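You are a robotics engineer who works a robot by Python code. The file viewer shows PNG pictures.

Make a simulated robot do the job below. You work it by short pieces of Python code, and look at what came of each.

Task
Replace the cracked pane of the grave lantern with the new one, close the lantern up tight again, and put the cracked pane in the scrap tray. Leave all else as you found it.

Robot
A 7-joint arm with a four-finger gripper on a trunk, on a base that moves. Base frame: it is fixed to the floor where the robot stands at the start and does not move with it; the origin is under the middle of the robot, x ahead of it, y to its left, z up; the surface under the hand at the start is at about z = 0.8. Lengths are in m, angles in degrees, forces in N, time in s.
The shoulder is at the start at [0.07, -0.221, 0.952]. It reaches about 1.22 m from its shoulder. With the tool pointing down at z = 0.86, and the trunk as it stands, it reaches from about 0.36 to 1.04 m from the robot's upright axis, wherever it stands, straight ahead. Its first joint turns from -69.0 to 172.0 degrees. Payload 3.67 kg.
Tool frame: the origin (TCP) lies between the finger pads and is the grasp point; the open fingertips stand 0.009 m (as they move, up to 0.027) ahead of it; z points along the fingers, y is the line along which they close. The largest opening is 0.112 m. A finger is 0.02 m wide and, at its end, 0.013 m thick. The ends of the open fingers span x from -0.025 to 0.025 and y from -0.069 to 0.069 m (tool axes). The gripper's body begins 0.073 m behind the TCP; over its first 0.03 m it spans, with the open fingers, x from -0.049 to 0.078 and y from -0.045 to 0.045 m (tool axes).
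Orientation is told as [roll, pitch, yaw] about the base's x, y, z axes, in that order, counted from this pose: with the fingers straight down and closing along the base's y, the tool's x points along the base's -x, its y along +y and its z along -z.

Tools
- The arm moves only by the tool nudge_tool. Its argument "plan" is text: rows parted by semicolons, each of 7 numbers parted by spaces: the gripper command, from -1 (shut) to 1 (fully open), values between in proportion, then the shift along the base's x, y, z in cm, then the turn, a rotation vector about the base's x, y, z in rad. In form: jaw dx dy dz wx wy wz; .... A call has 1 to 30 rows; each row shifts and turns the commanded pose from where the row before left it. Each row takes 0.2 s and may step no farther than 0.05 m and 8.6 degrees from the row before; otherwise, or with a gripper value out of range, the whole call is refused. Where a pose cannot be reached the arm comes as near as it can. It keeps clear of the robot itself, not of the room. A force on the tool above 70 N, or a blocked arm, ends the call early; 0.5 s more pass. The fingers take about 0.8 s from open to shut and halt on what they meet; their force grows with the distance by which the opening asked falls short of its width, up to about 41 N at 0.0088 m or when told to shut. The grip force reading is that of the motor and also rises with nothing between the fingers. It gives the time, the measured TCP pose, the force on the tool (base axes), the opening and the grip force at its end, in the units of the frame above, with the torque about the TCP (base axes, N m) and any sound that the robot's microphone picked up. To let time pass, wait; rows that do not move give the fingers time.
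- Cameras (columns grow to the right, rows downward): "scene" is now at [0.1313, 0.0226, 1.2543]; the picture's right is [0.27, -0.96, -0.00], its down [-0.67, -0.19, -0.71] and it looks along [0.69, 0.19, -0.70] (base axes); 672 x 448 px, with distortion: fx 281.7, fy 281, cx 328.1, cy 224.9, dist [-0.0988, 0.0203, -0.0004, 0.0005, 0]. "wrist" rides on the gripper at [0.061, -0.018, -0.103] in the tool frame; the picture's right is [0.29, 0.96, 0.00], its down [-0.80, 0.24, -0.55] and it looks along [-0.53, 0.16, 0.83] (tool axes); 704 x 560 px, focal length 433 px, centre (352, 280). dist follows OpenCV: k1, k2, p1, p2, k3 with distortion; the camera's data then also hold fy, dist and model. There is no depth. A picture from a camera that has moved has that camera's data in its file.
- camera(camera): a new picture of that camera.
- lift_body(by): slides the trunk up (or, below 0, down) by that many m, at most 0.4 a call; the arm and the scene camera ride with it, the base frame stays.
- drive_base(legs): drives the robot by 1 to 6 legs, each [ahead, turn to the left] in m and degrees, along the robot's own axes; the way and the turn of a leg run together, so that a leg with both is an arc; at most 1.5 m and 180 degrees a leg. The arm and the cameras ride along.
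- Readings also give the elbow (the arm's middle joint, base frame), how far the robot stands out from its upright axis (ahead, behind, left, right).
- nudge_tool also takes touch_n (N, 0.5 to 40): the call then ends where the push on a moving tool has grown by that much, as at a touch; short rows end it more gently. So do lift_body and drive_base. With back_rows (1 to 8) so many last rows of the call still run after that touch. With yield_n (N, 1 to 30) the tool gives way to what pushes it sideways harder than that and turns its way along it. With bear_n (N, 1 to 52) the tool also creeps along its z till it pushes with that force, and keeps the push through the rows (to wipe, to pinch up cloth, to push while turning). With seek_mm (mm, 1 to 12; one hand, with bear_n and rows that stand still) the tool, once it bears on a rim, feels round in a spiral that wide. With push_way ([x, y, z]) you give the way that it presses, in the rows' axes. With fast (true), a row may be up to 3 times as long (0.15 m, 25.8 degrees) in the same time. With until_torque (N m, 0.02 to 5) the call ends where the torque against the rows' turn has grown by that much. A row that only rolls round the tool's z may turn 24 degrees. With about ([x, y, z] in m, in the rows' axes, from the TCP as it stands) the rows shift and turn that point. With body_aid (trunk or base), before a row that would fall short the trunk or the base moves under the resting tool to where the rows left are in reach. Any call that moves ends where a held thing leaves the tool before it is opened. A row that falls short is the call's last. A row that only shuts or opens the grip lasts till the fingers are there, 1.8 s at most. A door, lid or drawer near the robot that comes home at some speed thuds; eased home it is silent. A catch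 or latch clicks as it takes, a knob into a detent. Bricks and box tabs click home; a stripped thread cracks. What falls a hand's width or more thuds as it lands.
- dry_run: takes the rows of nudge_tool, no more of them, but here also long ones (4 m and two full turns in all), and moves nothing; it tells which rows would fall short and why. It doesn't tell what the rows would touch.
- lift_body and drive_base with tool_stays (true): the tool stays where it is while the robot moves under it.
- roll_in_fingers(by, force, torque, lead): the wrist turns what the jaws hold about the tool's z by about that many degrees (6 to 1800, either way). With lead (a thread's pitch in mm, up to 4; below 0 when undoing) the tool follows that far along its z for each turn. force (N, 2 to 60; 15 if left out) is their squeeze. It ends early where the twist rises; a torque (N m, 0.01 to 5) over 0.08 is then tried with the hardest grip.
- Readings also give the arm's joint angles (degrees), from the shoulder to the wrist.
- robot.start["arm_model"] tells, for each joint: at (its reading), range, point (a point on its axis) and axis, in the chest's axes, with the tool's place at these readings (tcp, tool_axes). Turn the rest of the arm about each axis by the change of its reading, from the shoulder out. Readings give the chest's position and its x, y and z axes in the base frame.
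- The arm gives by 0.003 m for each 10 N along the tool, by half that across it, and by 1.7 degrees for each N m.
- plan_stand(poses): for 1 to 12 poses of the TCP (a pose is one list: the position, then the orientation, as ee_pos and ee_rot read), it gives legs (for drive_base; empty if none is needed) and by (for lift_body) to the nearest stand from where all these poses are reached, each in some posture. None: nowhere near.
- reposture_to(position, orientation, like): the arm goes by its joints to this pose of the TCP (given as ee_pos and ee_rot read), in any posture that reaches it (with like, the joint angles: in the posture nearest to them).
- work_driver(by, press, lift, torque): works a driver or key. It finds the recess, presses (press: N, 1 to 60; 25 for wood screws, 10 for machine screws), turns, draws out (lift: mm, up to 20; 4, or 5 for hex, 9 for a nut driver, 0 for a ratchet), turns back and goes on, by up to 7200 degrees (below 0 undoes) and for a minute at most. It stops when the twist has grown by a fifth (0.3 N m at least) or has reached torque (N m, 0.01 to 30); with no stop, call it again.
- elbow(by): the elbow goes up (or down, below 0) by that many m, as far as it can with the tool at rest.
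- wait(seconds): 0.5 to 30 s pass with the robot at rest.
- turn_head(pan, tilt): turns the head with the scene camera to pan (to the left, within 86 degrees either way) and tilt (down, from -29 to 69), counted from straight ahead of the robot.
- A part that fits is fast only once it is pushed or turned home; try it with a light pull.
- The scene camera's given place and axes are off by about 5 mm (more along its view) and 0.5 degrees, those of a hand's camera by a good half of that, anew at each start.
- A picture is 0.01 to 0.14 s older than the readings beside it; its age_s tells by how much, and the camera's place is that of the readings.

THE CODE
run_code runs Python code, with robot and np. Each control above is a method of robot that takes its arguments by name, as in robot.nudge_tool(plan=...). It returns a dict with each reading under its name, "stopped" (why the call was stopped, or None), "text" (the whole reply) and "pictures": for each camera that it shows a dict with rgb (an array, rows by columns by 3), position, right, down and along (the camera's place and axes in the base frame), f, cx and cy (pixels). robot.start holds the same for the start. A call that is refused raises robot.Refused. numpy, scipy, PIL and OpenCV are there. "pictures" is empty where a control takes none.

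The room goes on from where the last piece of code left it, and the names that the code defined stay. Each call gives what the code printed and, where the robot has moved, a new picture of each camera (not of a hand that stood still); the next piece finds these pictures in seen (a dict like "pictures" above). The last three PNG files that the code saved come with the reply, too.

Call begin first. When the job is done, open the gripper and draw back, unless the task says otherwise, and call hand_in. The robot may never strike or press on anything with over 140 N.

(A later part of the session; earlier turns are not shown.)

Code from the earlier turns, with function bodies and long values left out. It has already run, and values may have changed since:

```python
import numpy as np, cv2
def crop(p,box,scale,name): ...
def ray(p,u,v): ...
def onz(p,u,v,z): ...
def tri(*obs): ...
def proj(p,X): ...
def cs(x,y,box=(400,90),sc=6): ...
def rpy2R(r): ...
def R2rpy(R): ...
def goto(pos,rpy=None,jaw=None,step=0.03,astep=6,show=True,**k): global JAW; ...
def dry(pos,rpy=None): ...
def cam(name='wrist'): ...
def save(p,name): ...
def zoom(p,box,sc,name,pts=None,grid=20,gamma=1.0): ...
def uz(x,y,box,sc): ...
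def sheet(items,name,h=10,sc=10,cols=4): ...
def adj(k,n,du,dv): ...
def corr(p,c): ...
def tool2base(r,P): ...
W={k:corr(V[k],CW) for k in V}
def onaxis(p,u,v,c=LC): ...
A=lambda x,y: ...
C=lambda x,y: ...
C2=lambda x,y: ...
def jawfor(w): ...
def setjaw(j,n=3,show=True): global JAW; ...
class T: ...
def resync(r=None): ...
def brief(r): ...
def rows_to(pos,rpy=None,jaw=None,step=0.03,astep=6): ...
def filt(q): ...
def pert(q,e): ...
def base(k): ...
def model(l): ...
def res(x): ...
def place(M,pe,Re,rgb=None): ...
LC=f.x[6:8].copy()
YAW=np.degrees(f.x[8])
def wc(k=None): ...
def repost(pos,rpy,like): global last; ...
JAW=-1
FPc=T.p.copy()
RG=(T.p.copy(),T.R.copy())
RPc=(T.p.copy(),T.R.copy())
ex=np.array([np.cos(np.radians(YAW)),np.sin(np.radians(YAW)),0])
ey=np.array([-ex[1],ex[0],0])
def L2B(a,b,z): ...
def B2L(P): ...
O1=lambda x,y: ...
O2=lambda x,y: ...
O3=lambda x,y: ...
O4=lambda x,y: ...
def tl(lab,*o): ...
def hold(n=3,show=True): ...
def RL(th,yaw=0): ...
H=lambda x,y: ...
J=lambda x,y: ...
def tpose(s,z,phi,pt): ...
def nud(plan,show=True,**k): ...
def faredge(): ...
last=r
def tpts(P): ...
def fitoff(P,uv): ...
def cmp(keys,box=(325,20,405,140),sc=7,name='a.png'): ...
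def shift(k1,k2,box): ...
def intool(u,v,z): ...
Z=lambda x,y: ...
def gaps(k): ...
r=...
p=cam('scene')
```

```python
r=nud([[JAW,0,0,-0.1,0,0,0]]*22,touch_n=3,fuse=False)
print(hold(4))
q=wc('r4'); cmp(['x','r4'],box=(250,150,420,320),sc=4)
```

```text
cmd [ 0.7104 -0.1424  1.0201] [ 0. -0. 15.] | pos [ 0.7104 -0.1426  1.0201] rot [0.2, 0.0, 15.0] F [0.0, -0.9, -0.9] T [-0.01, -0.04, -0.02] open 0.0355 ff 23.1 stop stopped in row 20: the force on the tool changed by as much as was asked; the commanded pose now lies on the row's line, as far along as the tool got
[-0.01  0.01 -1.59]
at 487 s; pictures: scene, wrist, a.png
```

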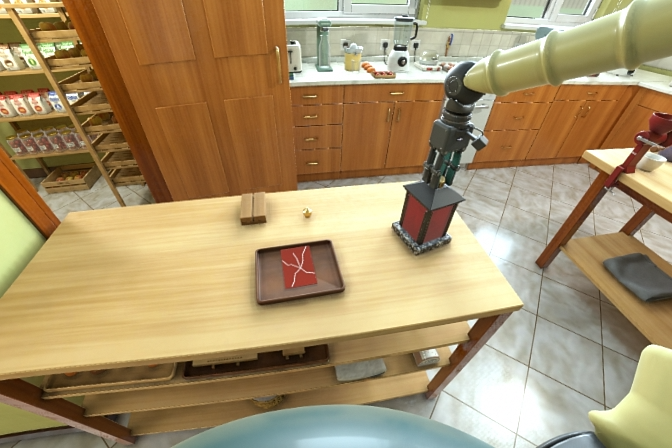

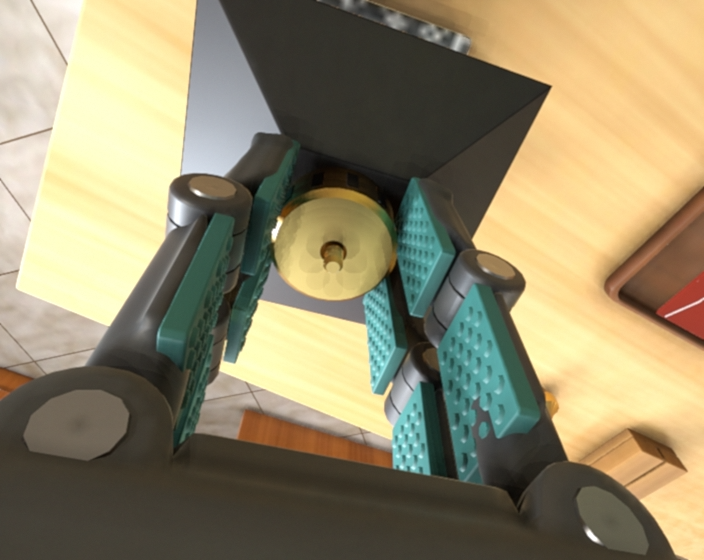

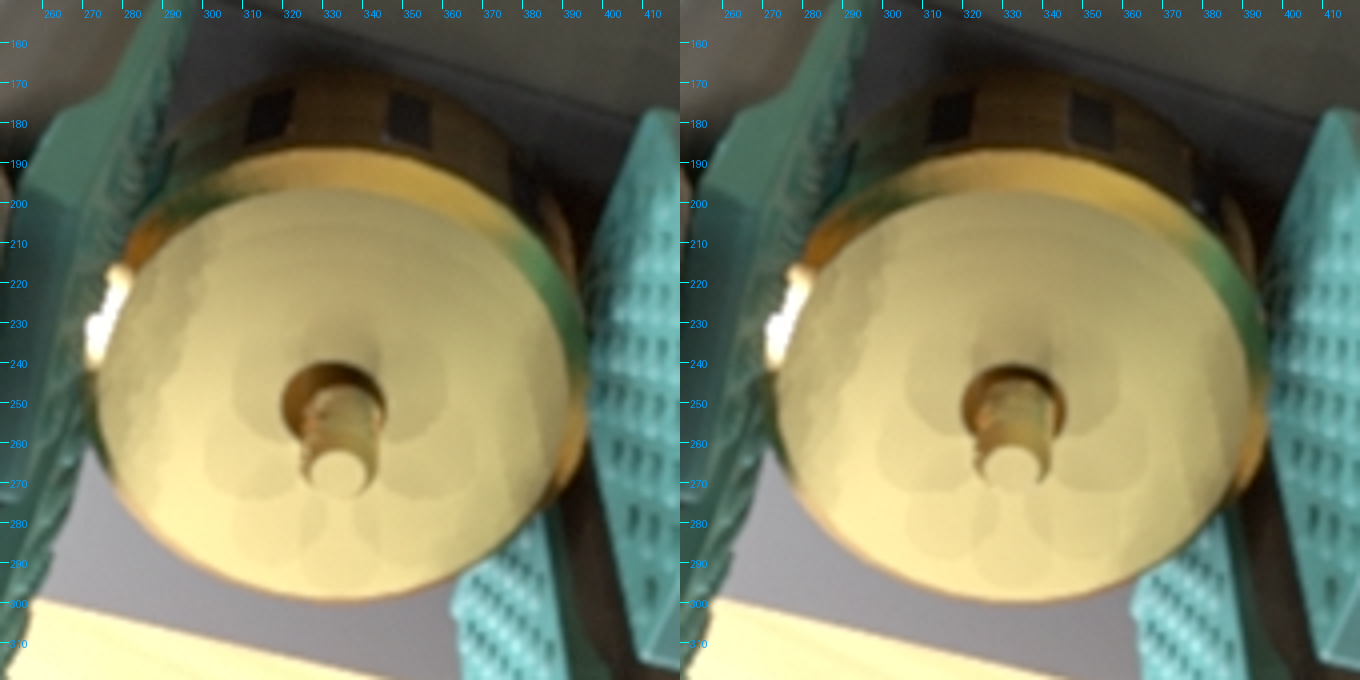

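```python
for i in range(4):
    r=nud([[JAW,0,0,-0.04,0,0,0]]+[[JAW,0,0,0,0,0,0]]*3,show=False,fuse=False);print(T.p[2],r['mean force'])
    if r['mean force'][2]>-0.3: break
nud([[jawfor(w),0,0,0,0,0,0] for w in (0.034,0.038,0.042,0.048,0.056,0.056)])
q=wc('r5'); print(shift('w','r5',(315,236,352,278)),shift('w','r5',(520,65,565,110)))
goto([T.p[0],T.p[1],1.06],step=0.01)
q=wc('r6'); zoom(q,(260,130,420,290),5,'a.png',pts=[[*LC,1.0175]])
goto([T.p[0],T.p[1],1.11],step=0.02)
goto([FPc[0],FPc[1],1.05],[0,0,15],jaw=jawfor(0.045))
goto(FPc+[0,0,0.05],[0,0,15],step=0.02)
q=wc('f1'); zoom(q,(260,130,420,290),5,'b.png',pts=[[FPc[0],FPc[1],0.8372]])
```

```text
1.0197000000000171 [-0.05, -0.08, -1.69]
1.0193000000000172 [-0.19, -0.76, 0.59]
cmd [ 0.7104 -0.1424  1.0193] [ 0. -0. 15.] | pos [ 0.7106 -0.1427  1.0196] rot [-0.2, 0.1, 15.0] F [1.1, 1.0, 0.2] T [0.04, -0.02, -0.01] open 0.0559 ff 0.0 stop None
  >> mean force: [-0.18, 0.04, 0.28]
[-0.14 -0.98  0.99] [3.43 0.88 1.  ]
cmd [ 0.7105 -0.1423  1.0603] [ 0.  0. 15.] | pos [ 0.7107 -0.142   1.0613] rot [-0.2, 0.1, 15.0] F [0.2, 1.1, 0.0] T [0.01, -0.02, -0.01] open 0.0559 ff 0.1 stop None
cmd [ 0.7107 -0.1423  1.1101] [-0.  0. 15.] | pos [ 0.7117 -0.1425  1.1105] rot [-0.2, 0.1, 15.0] F [0.5, -0.4, -1.1] T [0.0, 0.01, 0.0] open 0.0559 ff 0.1 stop None
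cmd [0.8503 0.1902 1.05  ] [-0.  0. 15.] | pos [0.8512 0.191  1.05  ] rot [-0.2, 0.2, 15.0] F [0.4, 0.4, 1.2] T [0.0, 0.0, 0.03] open 0.045 ff 0.0 stop None
cmd [0.85   0.1902 0.8837] [-0.  0. 15.] | pos [0.8488 0.1914 0.885 ] rot [-0.2, 0.2, 15.0] F [0.3, -0.3, 0.4] T [-0.02, -0.01, -0.01] open 0.045 ff 0.1 stop None
at 498 s; pictures: scene, wrist, a.png, b.png
```

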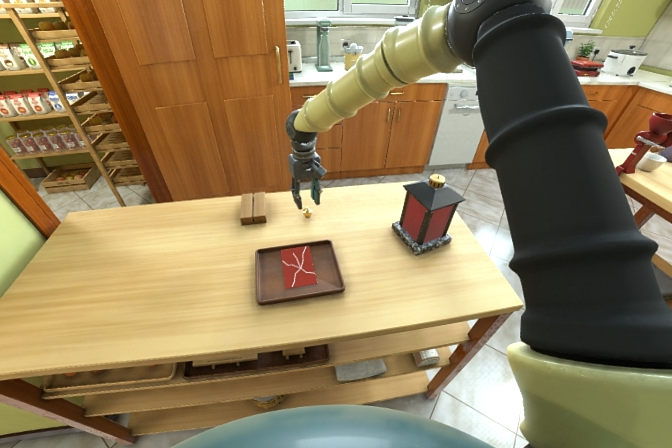

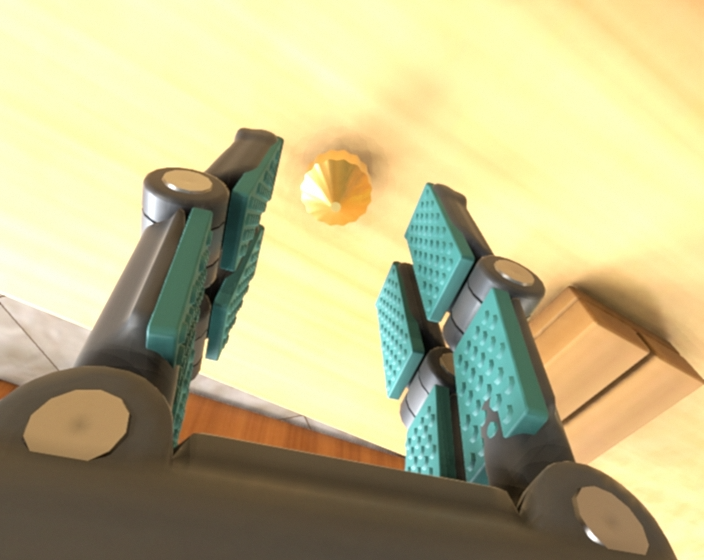

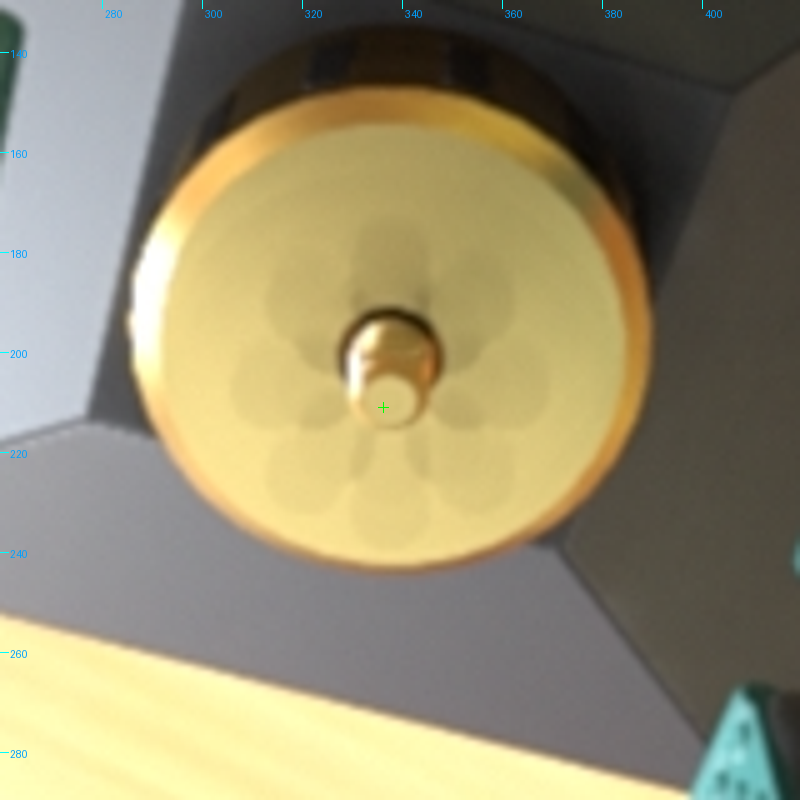

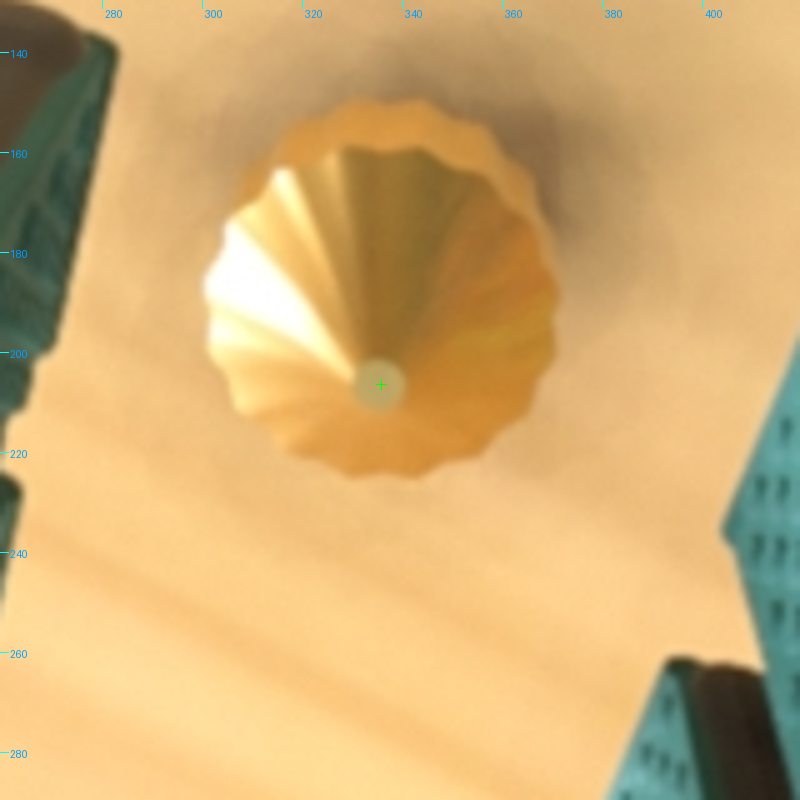

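```python
goto(FPc+[0,0,0.0],[0,0,15],step=0.006,touch_n=4)
nud([[jawfor(w),0,0,0,0,0,0] for w in (0.038,0.033,0.029,0.025,0.02,0.02,0.02)])
goto(T.p+[0,0,0.02],step=0.004)
goto([T.p[0],T.p[1],1.11],step=0.025)
q=wc('f2'); cmp(['u','f2'],box=(270,170,400,310),sc=5)
```

```text
cmd [0.85   0.1902 0.8334] [-0.  0. 15.] | pos [0.8486 0.191  0.8325] rot [-0.2, 0.2, 15.0] F [0.3, 0.4, -0.1] T [-0.04, 0.01, 0.01] open 0.0443 ff 0.0 stop None
cmd [0.85   0.1902 0.8334] [-0.  0. 15.] | pos [0.8485 0.1907 0.8326] rot [-0.1, 0.2, 15.0] F [0.3, 0.3, -0.2] T [-0.05, -0.01, 0.0] open 0.0262 ff 24.0 stop None
  >> mean force: [-0.02, -0.16, 0.6]
cmd [0.85   0.1903 0.8535] [-0.  0. 15.] | pos [0.8503 0.1913 0.8542] rot [-0.1, 0.2, 15.0] F [-0.2, 0.4, 0.3] T [0.0, -0.02, -0.04] open 0.0262 ff 23.2 stop None
cmd [0.85   0.1902 1.1101] [-0.  0. 15.] | pos [0.8504 0.1899 1.1113] rot [-0.1, 0.1, 15.0] F [0.5, 0.1, -0.8] T [0.03, 0.01, 0.03] open 0.0262 ff 23.2 stop None
at 507 s; pictures: scene, wrist, a.png
```

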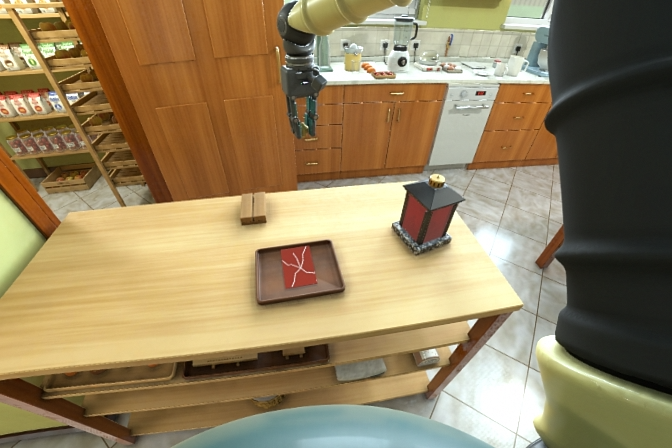

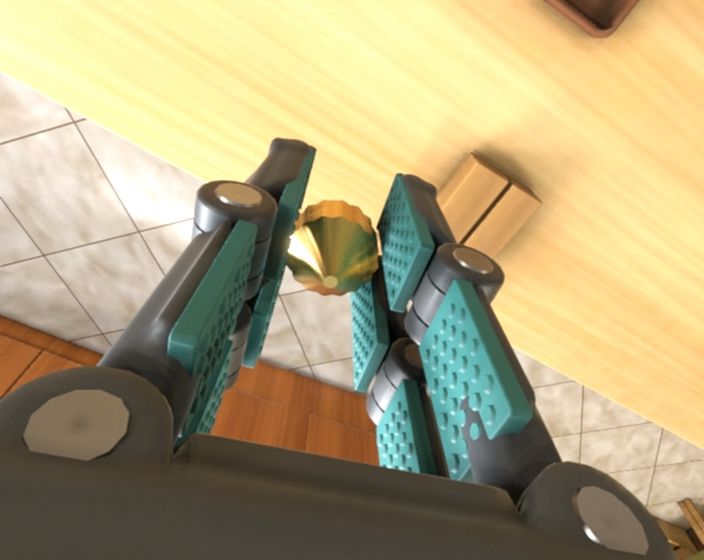

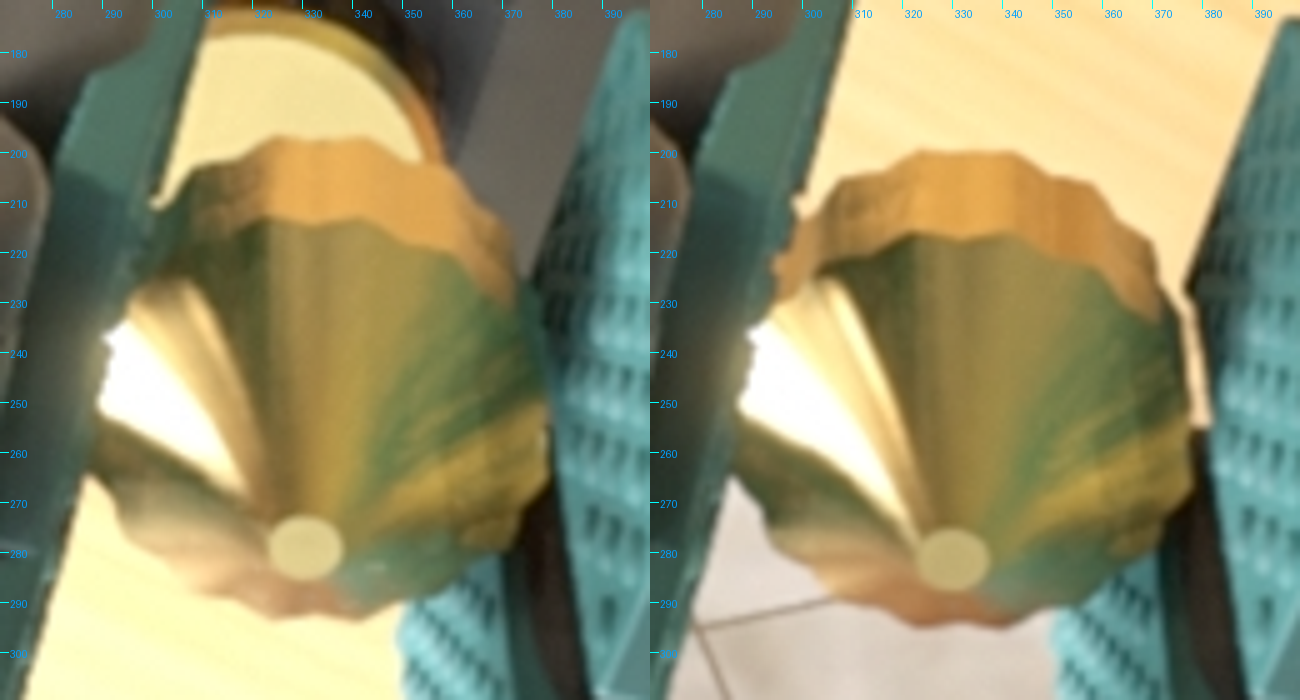

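```python
setjaw(-1,3)
goto([0.72,-0.10,1.12],[0,0,15],step=0.025)
repost([*LC,1.12],[0,0,15],[150,45,35,100,-55,-78,12])
goto([*LC,1.12],[0,0,90],astep=8)
goto([*LC,1.12],[0,0,165],astep=8)
goto([*LC,1.07],[0,0,165],step=0.01); print(last['joint angles'])
q=wc('f3'); zoom(q,(260,130,420,310),5,'a.png',pts=[[*LC,1.0095],T.p-T.R[:,2]*0.0038]+[L2B(0.0198*np.cos(a),0.0198*np.sin(a),1.0075) for a in np.arange(0,6.28,0.4)])
```

```text
cmd [0.85   0.1902 1.1101] [-0.  0. 15.] | pos [0.8495 0.1903 1.1105] rot [-0.1, 0.1, 15.0] F [0.0, -0.1, 0.2] T [0.02, -0.02, 0.02] open 0.0262 ff 39.2 stop None
  >> mean force: [-0.06, -0.19, -0.38]
cmd [ 0.7199 -0.1     1.1201] [-0.  0. 15.] | pos [ 0.7189 -0.1002  1.1213] rot [-0.1, 0.1, 15.1] F [-1.0, -1.1, -0.3] T [0.01, 0.0, 0.02] open 0.0262 ff 39.4 stop None
cmd [ 0.7107 -0.1422  1.12  ] [ 0.  0. 15.] | pos [ 0.7101 -0.1426  1.1199] rot [0.3, 0.2, 15.2] F [0.5, 0.4, -1.4] T [-0.01, 0.03, 0.01] open 0.0262 ff 39.2 stop None
[150.0, 48.0, 33.6, 100.5, -55.2, -80.6, 14.3] [0.2812, -0.3541, 1.402]
cmd [ 0.7107 -0.1422  1.12  ] [-0. -0. 90.] | pos [ 0.7101 -0.1427  1.1198] rot [-0.1, -0.1, 89.8] F [0.1, 0.8, -0.1] T [0.01, 0.0, 0.01] open 0.0262 ff 39.5 stop None
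cmd [ 0.7107 -0.1422  1.12  ] [  0.  -0. 165.] | pos [ 0.7116 -0.1414  1.1196] rot [0.0, -0.1, 165.0] F [0.6, -0.1, -1.7] T [0.03, -0.01, -0.01] open 0.0262 ff 39.9 stop None
cmd [ 0.7107 -0.1423  1.07  ] [ -0.  -0. 165.] | pos [ 0.7109 -0.1427  1.0698] rot [0.0, -0.1, 164.9] F [1.3, -0.1, -0.7] T [-0.02, 0.02, 0.04] open 0.0262 ff 38.9 stop None
[135.4, 57.1, 51.7, 103.2, -67.4, -86.9, -128.4]
at 519 s; pictures: scene, wrist, a.png
```

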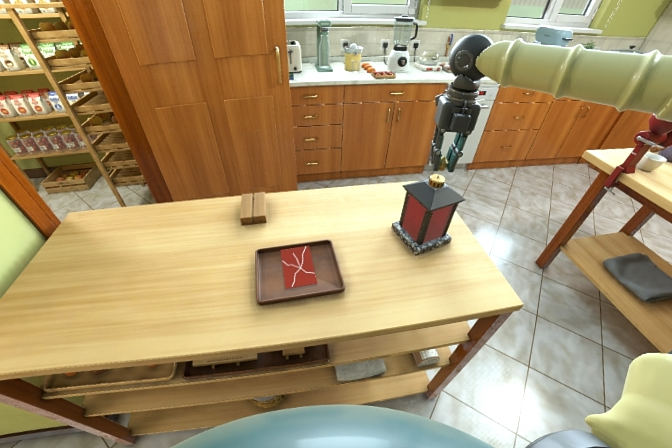

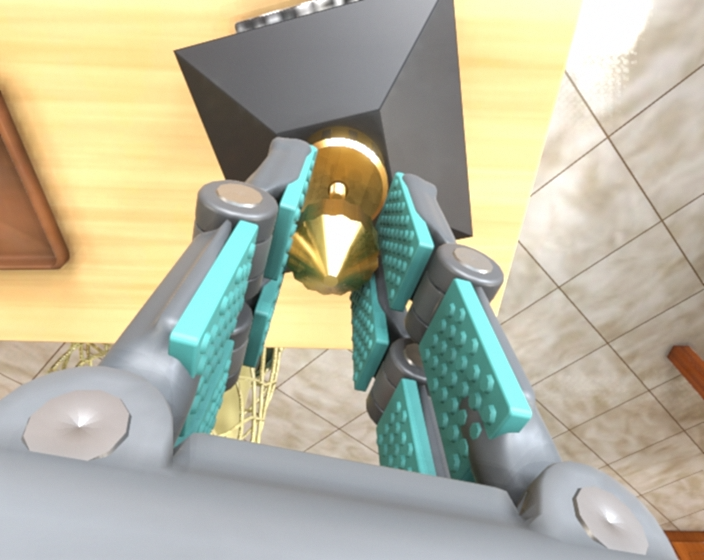

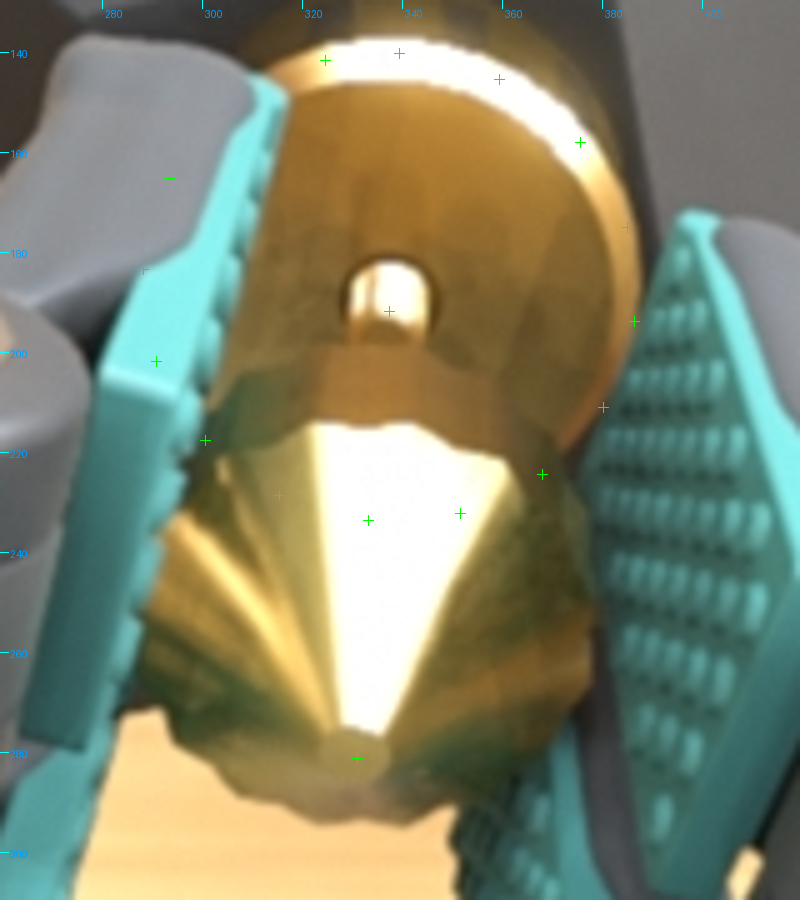

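```python
goto([LC[0]+0.0002,LC[1]-0.0001,1.056],step=0.003,touch_n=3)
r=nud([[JAW,0,0,-0.07,0,0,0]]*17,touch_n=3,fuse=False)
print(hold(4))
q=wc('f4'); zoom(q,(260,130,420,310),5,'a.png',pts=[T.p-T.R[:,2]*0.0038]+[L2B(0.0198*np.cos(a),0.0198*np.sin(a),1.0075) for a in np.arange(0,6.28,0.4)])
```

```text
cmd [ 0.7108 -0.1423  1.0561] [ -0.  -0. 165.] | pos [ 0.7105 -0.1425  1.0568] rot [0.0, 0.0, 164.9] F [0.3, 0.8, -0.9] T [0.0, 0.01, -0.04] open 0.0262 ff 38.6 stop None
cmd [ 0.7108 -0.1423  1.0516] [ -0.  -0. 165.] | pos [ 0.712  -0.1413  1.0516] rot [0.0, -0.1, 164.9] F [0.3, -0.9, -0.7] T [0.01, -0.02, -0.01] open 0.026 ff 38.9 stop stopped in row 11: the force on the tool changed by as much as was asked; the commanded pose now lies on the row's line, as far along as the tool got
[ 1.15  0.1  -0.02]
at 524 s; pictures: scene, wrist, a.png
```

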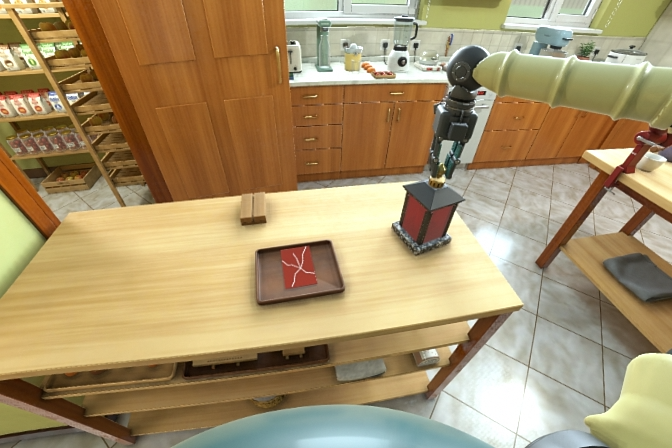

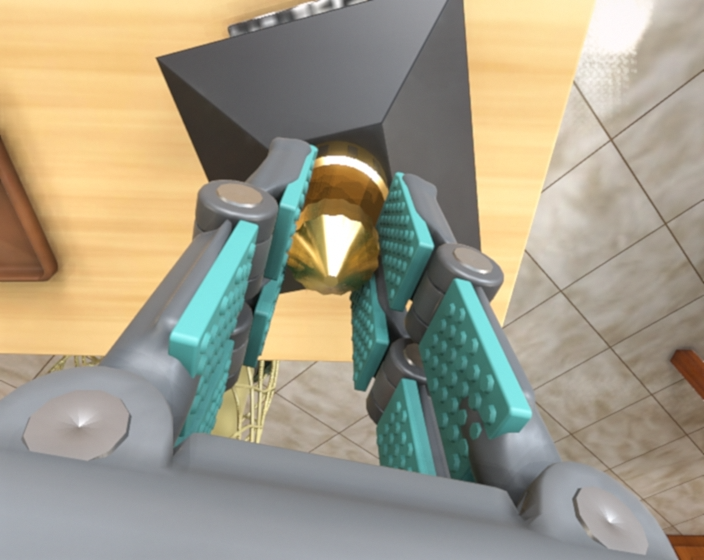

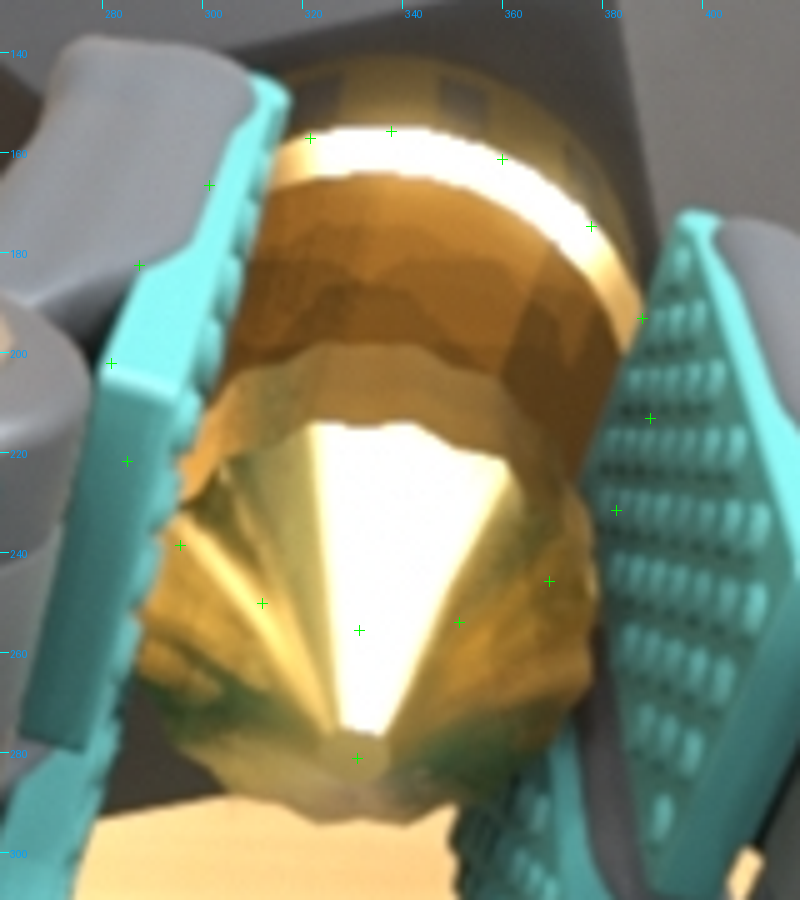

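```python
nud([[JAW,0.03,0,-0.05,0,0,0]]+[[JAW,0,0,0,0,0,0]]*3,fuse=False)
xy=T.p[:2].copy()
r=nud([[JAW,0,0,0,0,0,np.radians(5)]]*4+[[JAW,0,0,0,0,0,0]]*3,bear_n=4)
for i in range(5):
    r=nud([[JAW,0,0,0,0,0,np.radians(-8)]]*8,bear_n=4,until_torque=0.15)
    if r['stopped']: break
print(r['joint angles'])
```

```text
cmd [ 0.7111 -0.1423  1.0511] [ -0.  -0. 165.] | pos [ 0.7118 -0.1415  1.0514] rot [-0.1, -0.1, 164.9] F [0.5, 1.2, 0.7] T [0.01, -0.03, 0.0] open 0.026 ff 39.2 stop None
  >> mean force: [0.13, 0.4, 0.1]
cmd [ 0.7102 -0.1422  1.0472] [  -0.2   -0.1 -175.5] | pos [ 0.7102 -0.1422  1.0472] rot [-0.2, -0.1, -175.5] F [0.7, 2.3, 3.2] T [-0.05, 0.01, -0.4] open 0.0257 ff 37.7 stop None
  >> mean force: [-0.01, 1.45, 4.31]
cmd [ 0.7102 -0.1422  1.0471] [ -0.2  -0.1 121.1] | pos [ 0.7102 -0.1422  1.0471] rot [-0.2, -0.1, 121.1] F [0.2, 3.0, 4.5] T [0.0, -0.04, 0.06] open 0.0257 ff 37.6 stop None
cmd [ 0.7101 -0.1422  1.0469] [-0.1 -0.1 57. ] | pos [ 0.7101 -0.1422  1.0469] rot [-0.1, -0.1, 57.0] F [0.7, 1.6, 3.9] T [-0.02, 0.02, 0.03] open 0.0257 ff 38.0 stop None
cmd [ 0.7101 -0.1421  1.0467] [-0.1 -0.2 -7.1] | pos [ 0.7101 -0.1421  1.0467] rot [-0.1, -0.2, -7.1] F [0.3, 1.7, 4.3] T [0.0, -0.01, 0.03] open 0.0257 ff 37.4 stop None
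cmd [ 0.7107 -0.1435  1.0471] [ -0.1   0.1 -71. ] | pos [ 0.7107 -0.1435  1.0471] rot [-0.1, 0.1, -71.0] F [0.2, 2.9, 3.6] T [0.04, 0.02, 0.05] open 0.0257 ff 37.5 stop None
cmd [ 0.7107 -0.1436  1.047 ] [  -0.1    0.2 -135.1] | pos [ 0.7107 -0.1436  1.047 ] rot [-0.1, 0.2, -135.1] F [-1.6, 2.3, 3.5] T [0.07, 0.02, 0.02] open 0.0257 ff 37.8 stop None
[155.5, 12.7, -7.2, 104.1, -10.6, -50.1, 129.2]
at 537 s; pictures: scene, wrist
```

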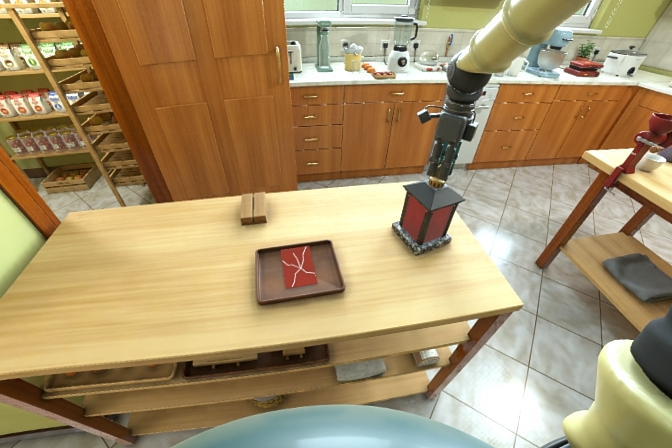

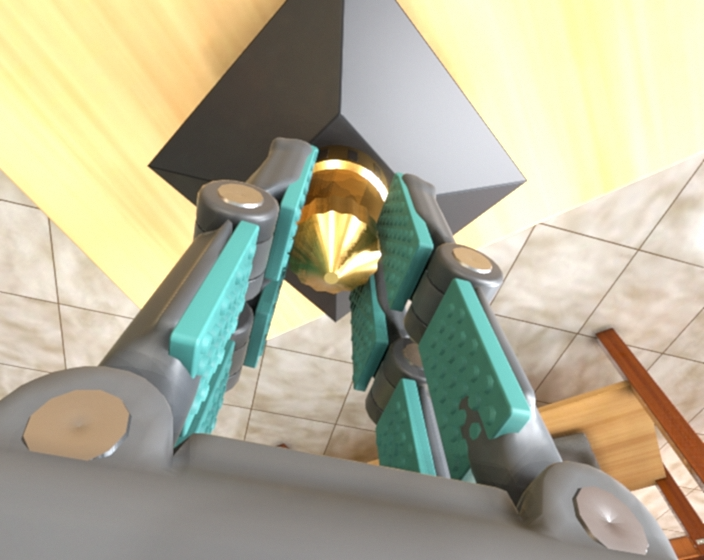

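```python
T.p=np.array([0.7104,-0.1427,1.0468]);T.n=4
for i in range(6):
    r=nud([[JAW,0,0.01 if i<3 else 0,0.07,0,0,0]]+[[JAW,0,0,0,0,0,0]]*3,show=False,fuse=False);print(T.p,r['ee_pos'],r['mean force'])
    if r['mean force'][2]<-2.5: break
q=wc('f5')
Xm=model([*LC,np.radians(YAW),0.9642,0.0594,1.047])
zoom(q,(100,0,600,350),2,'a.png',pts=Xm[:4])
```

```text
[ 0.7104 -0.1426  1.0475] [0.7107, -0.1436, 1.047] [0.01, 2.06, 0.88]
[ 0.7104 -0.1425  1.0482] [0.7107, -0.1436, 1.047] [-0.47, 1.77, 0.34]
[ 0.7104 -0.1424  1.0489] [0.7107, -0.1436, 1.047] [-0.57, 1.79, -2.27]
[ 0.7104 -0.1424  1.0496] [0.7107, -0.1436, 1.047] [-1.43, 2.28, -4.54]
at 540 s; pictures: scene, wrist, a.png
```

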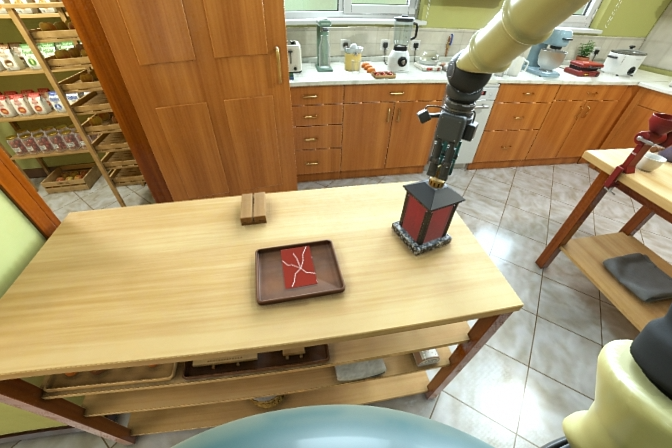

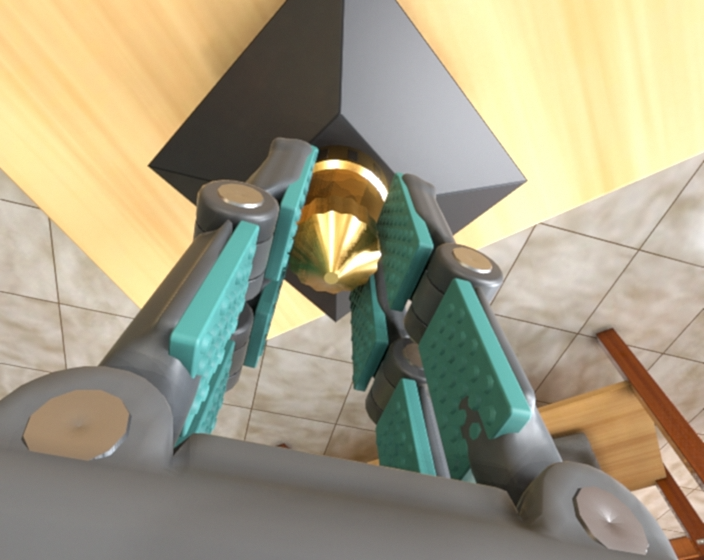

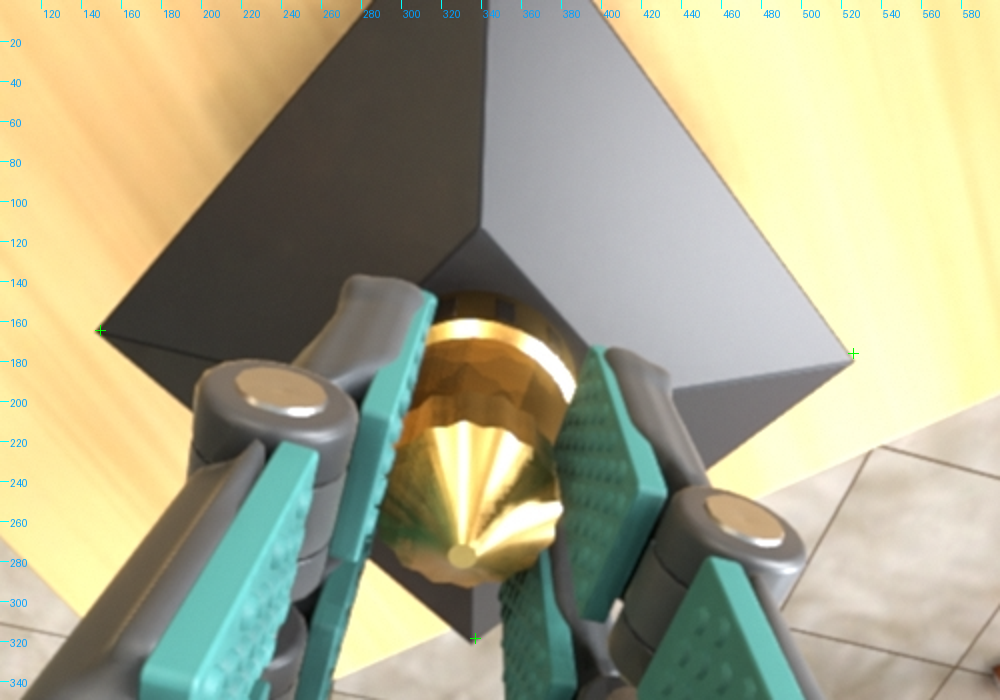

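```python
nud([[JAW,0,0.03,-0.15,0,0,0]]+[[JAW,0,0,0,0,0,0]]*3,fuse=False)
nud([[jawfor(w),0,0,0,0,0,0] for w in (0.024,0.028,0.033,0.040,0.045,0.045)])
goto([*LC,1.0475],[0,0,-60],astep=8)
goto([*LC,1.0475],[0,0,15],astep=8)
goto([*LC,1.0475],[0,0,50],astep=8)
q=wc('f6'); zoom(q,(260,130,420,310),5,'a.png',pts=[T.p-T.R[:,2]*0.0038]); print(last['joint angles'])
```

```text
cmd [ 0.7104 -0.1421  1.0481] [  -0.1    0.2 -135.1] | pos [ 0.7107 -0.1436  1.047 ] rot [0.0, 0.1, -134.9] F [-1.1, -1.0, -2.3] T [-0.02, 0.01, -0.05] open 0.0257 ff 37.7 stop None
  >> mean force: [-1.09, -0.8, -2.28]
cmd [ 0.7104 -0.1421  1.0481] [  -0.1    0.2 -135.1] | pos [ 0.7118 -0.1418  1.0468] rot [0.2, -0.2, -135.0] F [0.5, -0.3, 1.1] T [0.01, -0.01, -0.01] open 0.0453 ff 0.0 stop None
  >> mean force: [-0.12, -0.3, -0.36]
cmd [ 0.7107 -0.1422  1.0475] [  0.1  -0.1 -59.9] | pos [ 0.7116 -0.1405  1.0464] rot [0.1, -0.2, -59.9] F [0.2, -0.3, 0.2] T [-0.04, 0.01, 0.03] open 0.0453 ff 0.0 stop None
cmd [ 0.7107 -0.1422  1.0475] [ 0.1 -0.1 15. ] | pos [ 0.7109 -0.1411  1.0465] rot [0.3, -0.2, 14.9] F [0.7, -0.1, -0.4] T [0.0, -0.01, 0.0] open 0.0453 ff 0.0 stop None
cmd [ 0.7107 -0.1422  1.0475] [ 0. -0. 50.] | pos [ 0.7113 -0.1411  1.0463] rot [0.2, 0.0, 49.8] F [0.2, -1.4, -0.8] T [0.0, 0.01, 0.02] open 0.0453 ff 0.0 stop None
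[148.6, 46.4, 27.1, 104.1, -56.2, -71.4, -20.2]
at 550 s; pictures: scene, wrist, a.png
```

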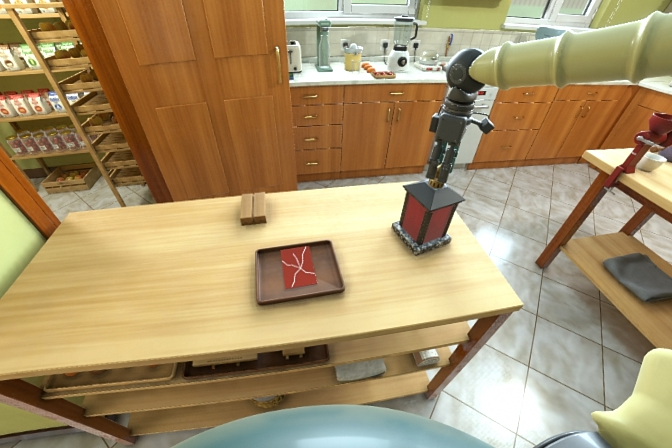

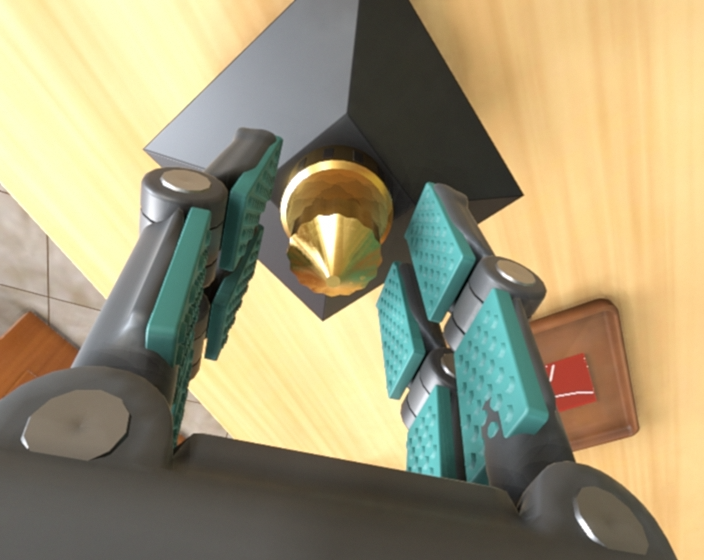

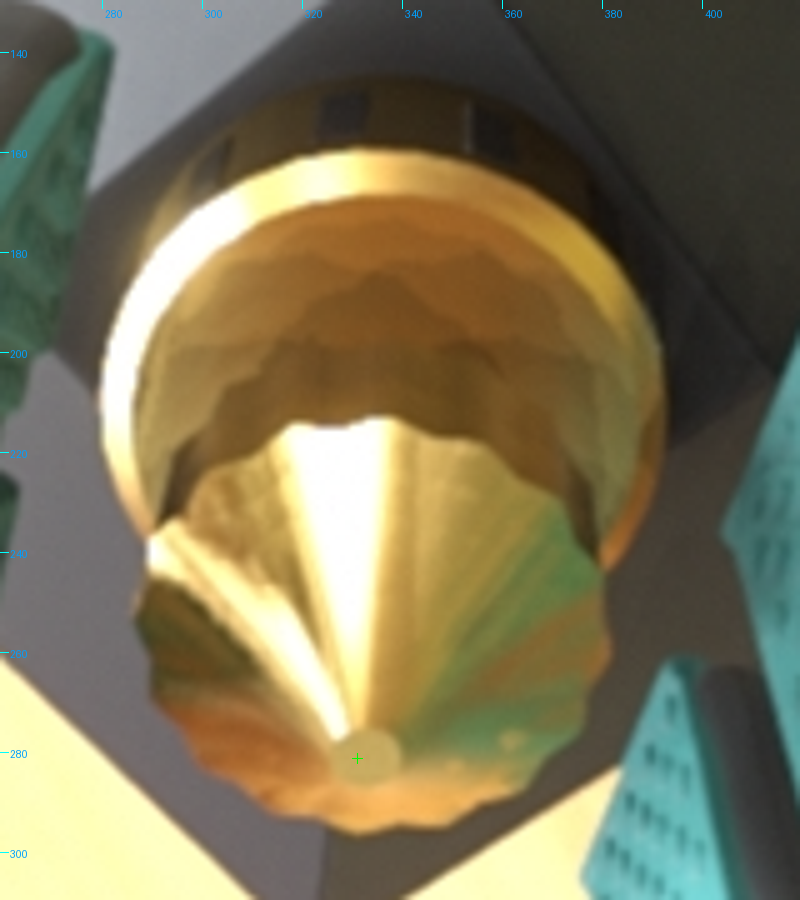

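```python
r=robot.roll_in_fingers(by=900,force=15,lead=1.2); last=r; print(r['text'])
```

```text
t: 602.4
ee_pos: [0.712, -0.1409, 1.0447]
ee_rot: [-0.8, 0.3, -131.3]
ft_force: [0.6, 0.0, -0.7]
mean force: [-0.15, -0.37, -0.13]
wrist_torque: [0.01, 0.0, 0.0]
opening: 0.0384
finger_force: 0.0
joint angles: [153.0, 2.6, -15.7, 103.9, 6.9, -50.0, 110.9]
elbow: [0.347, -0.0142, 1.548]
trunk travel left (down, up): [-0.552, 0.288]
robot x, y, heading: [0.0097, 0.2466, -0.8]
stands out: [0.771, 0.28, 0.3, 0.44]
chest position: [0.0139, 0.2462, 1.1033]
chest axes: [[0.9999, -0.0137, -0.0002], [0.0137, 0.9999, 0.0006], [0.0002, -0.0006, 1.0]]
head pan, tilt: [-7.9, 41.9]
fingers rolled: 900.0
strokes: 6
at 602 s; pictures: scene, wrist
```

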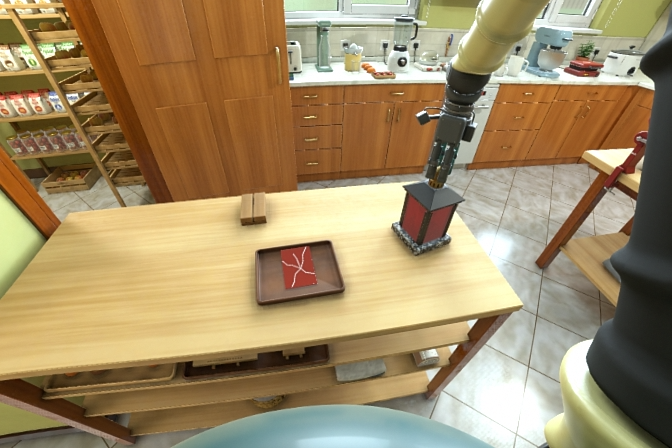

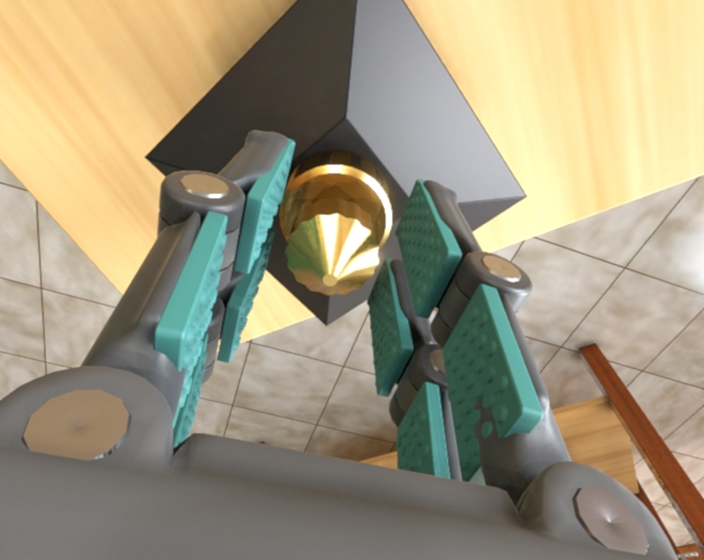

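```python
resync(); JAW=jawfor(0.045); setjaw(JAW,2,show=False)
goto([*LC,1.0445],[0,0,-60],astep=8,step=0.002)
goto([*LC,1.0445],[0,0,15],astep=8)
goto([*LC,1.0445],[0,0,90],astep=8)
goto([*LC,1.0445],[0,0,165],astep=8); print(last['joint angles'])
q=wc('f7'); zoom(q,(260,130,420,310),5,'a.png',pts=[T.p-T.R[:,2]*0.0038])
```

```text
cmd [ 0.7107 -0.1422  1.0445] [  0.    0.2 -59.8] | pos [ 0.7102 -0.1421  1.0441] rot [0.1, 0.3, -59.6] F [0.3, 1.0, 0.0] T [-0.02, 0.02, 0.0] open 0.0452 ff 0.1 stop None
cmd [ 0.7107 -0.1422  1.0445] [ 0.1 -0.  15. ] | pos [ 0.7105 -0.1417  1.0441] rot [0.2, -0.1, 14.9] F [-0.7, 0.6, 0.5] T [-0.02, 0.06, 0.03] open 0.0452 ff 0.1 stop None
cmd [ 0.7107 -0.1422  1.0445] [-0. -0. 90.] | pos [ 0.7103 -0.1424  1.0443] rot [-0.2, -0.1, 90.0] F [0.2, -0.2, 0.3] T [-0.01, 0.0, -0.01] open 0.0452 ff 0.0 stop None
cmd [ 0.7107 -0.1422  1.0445] [  0.   0. 165.] | pos [ 0.7107 -0.1427  1.0434] rot [0.0, 0.0, 165.0] F [-0.1, 0.0, 0.4] T [-0.03, 0.0, 0.02] open 0.0452 ff 0.0 stop None
[143.4, 52.0, 36.3, 104.4, -62.4, -76.9, -131.3]
at 613 s; pictures: scene, wrist, a.png
```

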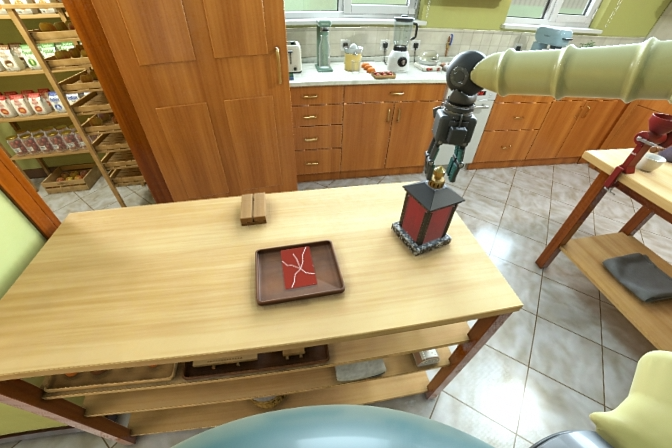

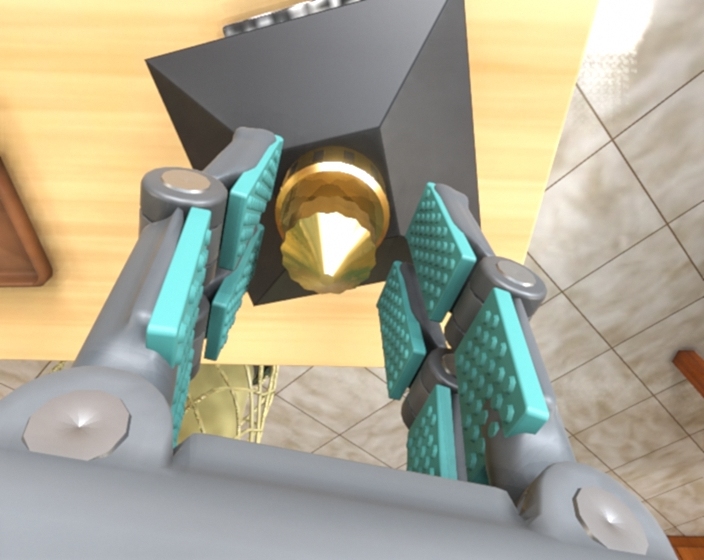

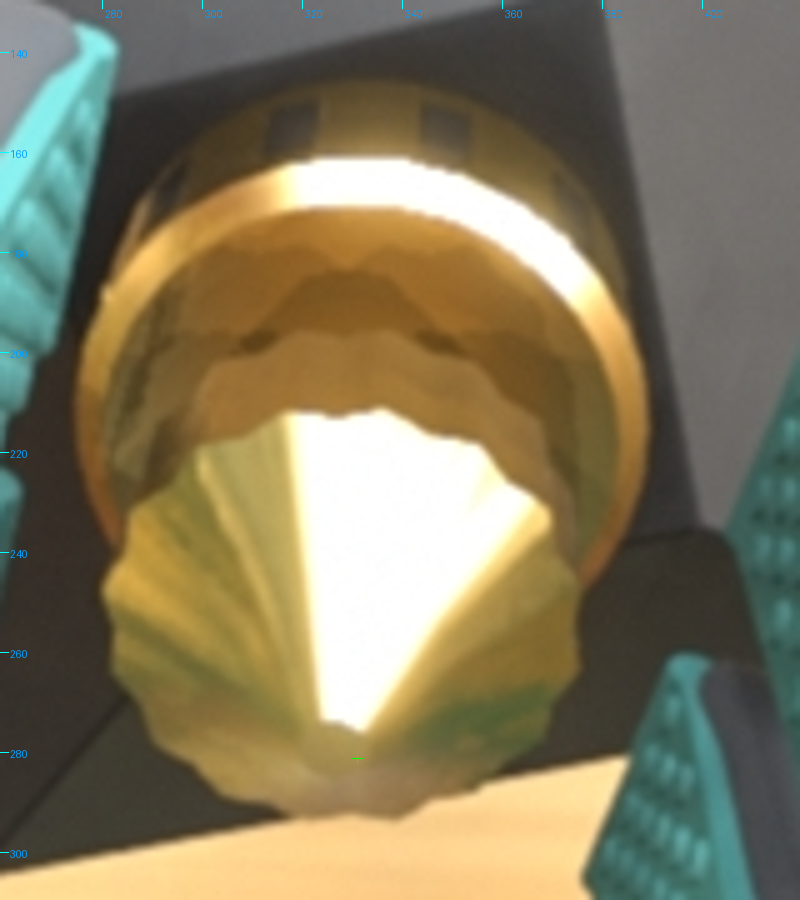

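```python
goto(T.p+T.R@np.array([0.0002,-0.001,0]),step=0.002)
nud([[jawfor(w),0,0,0,0,0,0] for w in (0.038,0.033,0.029,0.025,0.019,0.019,0.019)])
tot=0
for i in range(10):
    r=nud([[JAW,0,0,-0.125*5/360,0,0,np.radians(-5)]]*6,until_torque=0.09,fuse=False); tot+=30
    if r['stopped'] or r['wrist_torque'][2]>0.11: break
print(tot,r['joint angles'])
```

```text
cmd [ 0.7111 -0.1413  1.0445] [  0.   0. 165.] | pos [ 0.7113 -0.141   1.043 ] rot [0.0, 0.1, 164.9] F [0.1, -0.6, 0.4] T [-0.01, 0.02, -0.01] open 0.0452 ff 0.2 stop None
cmd [ 0.7111 -0.1413  1.0445] [  0.   0. 165.] | pos [ 0.7096 -0.1412  1.0434] rot [-0.1, 0.0, 164.8] F [2.7, -2.5, 0.6] T [0.0, 0.0, 0.03] open 0.026 ff 24.8 stop None
  >> mean force: [0.66, -0.42, 0.72]
cmd [ 0.7111 -0.1413  1.0444] [  0.   0. 135.] | pos [ 0.7097 -0.1411  1.0434] rot [-0.1, 0.1, 135.1] F [-1.2, -1.9, 1.2] T [0.0, 0.0, 0.03] open 0.026 ff 24.0 stop None
cmd [ 0.7111 -0.1413  1.0443] [  0.   0. 105.] | pos [ 0.7098 -0.141   1.0433] rot [-0.2, -0.1, 105.0] F [-1.7, -1.0, -0.3] T [-0.03, 0.02, 0.04] open 0.026 ff 24.8 stop None
cmd [ 0.7111 -0.1413  1.0442] [ 0.  0. 75.] | pos [ 0.7099 -0.1409  1.0432] rot [-0.2, -0.1, 74.9] F [1.8, 0.1, 0.5] T [-0.04, -0.01, 0.02] open 0.026 ff 24.1 stop None
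cmd [ 0.7111 -0.1413  1.0441] [ 0.  0. 45.] | pos [ 0.7101 -0.141   1.0431] rot [0.1, -0.1, 45.0] F [-0.4, 0.3, -0.6] T [0.01, 0.02, 0.05] open 0.026 ff 23.8 stop None
cmd [ 0.7111 -0.1413  1.044 ] [ 0.  0. 15.] | pos [ 0.7119 -0.1422  1.0436] rot [0.0, -0.1, 15.0] F [3.6, -1.7, 1.0] T [0.0, 0.01, 0.02] open 0.026 ff 24.0 stop None
cmd [ 0.7111 -0.1413  1.0439] [  0.   0. -15.] | pos [ 0.7119 -0.1423  1.0436] rot [0.1, -0.2, -14.9] F [1.8, -2.2, 0.3] T [-0.04, 0.03, 0.06] open 0.026 ff 24.0 stop None
cmd [ 0.7111 -0.1413  1.0438] [  0.   0. -45.] | pos [ 0.7118 -0.1424  1.0435] rot [0.2, -0.3, -45.1] F [2.7, -3.6, 0.5] T [0.0, -0.06, 0.1] open 0.026 ff 24.1 stop None
cmd [ 0.7116 -0.1424  1.0435] [  0.2  -0.2 -74.4] | pos [ 0.7116 -0.1424  1.0435] rot [0.2, -0.2, -74.4] F [1.6, -3.0, 0.1] T [-0.02, 0.0, -0.11] open 0.0255 ff 23.7 stop stopped in row 6: the torque grew by the amount asked; the commanded pose is now the measured one
240 [155.5, 14.7, -5.3, 104.5, -14.7, -49.9, 72.1]
at 629 s; pictures: scene, wrist
```

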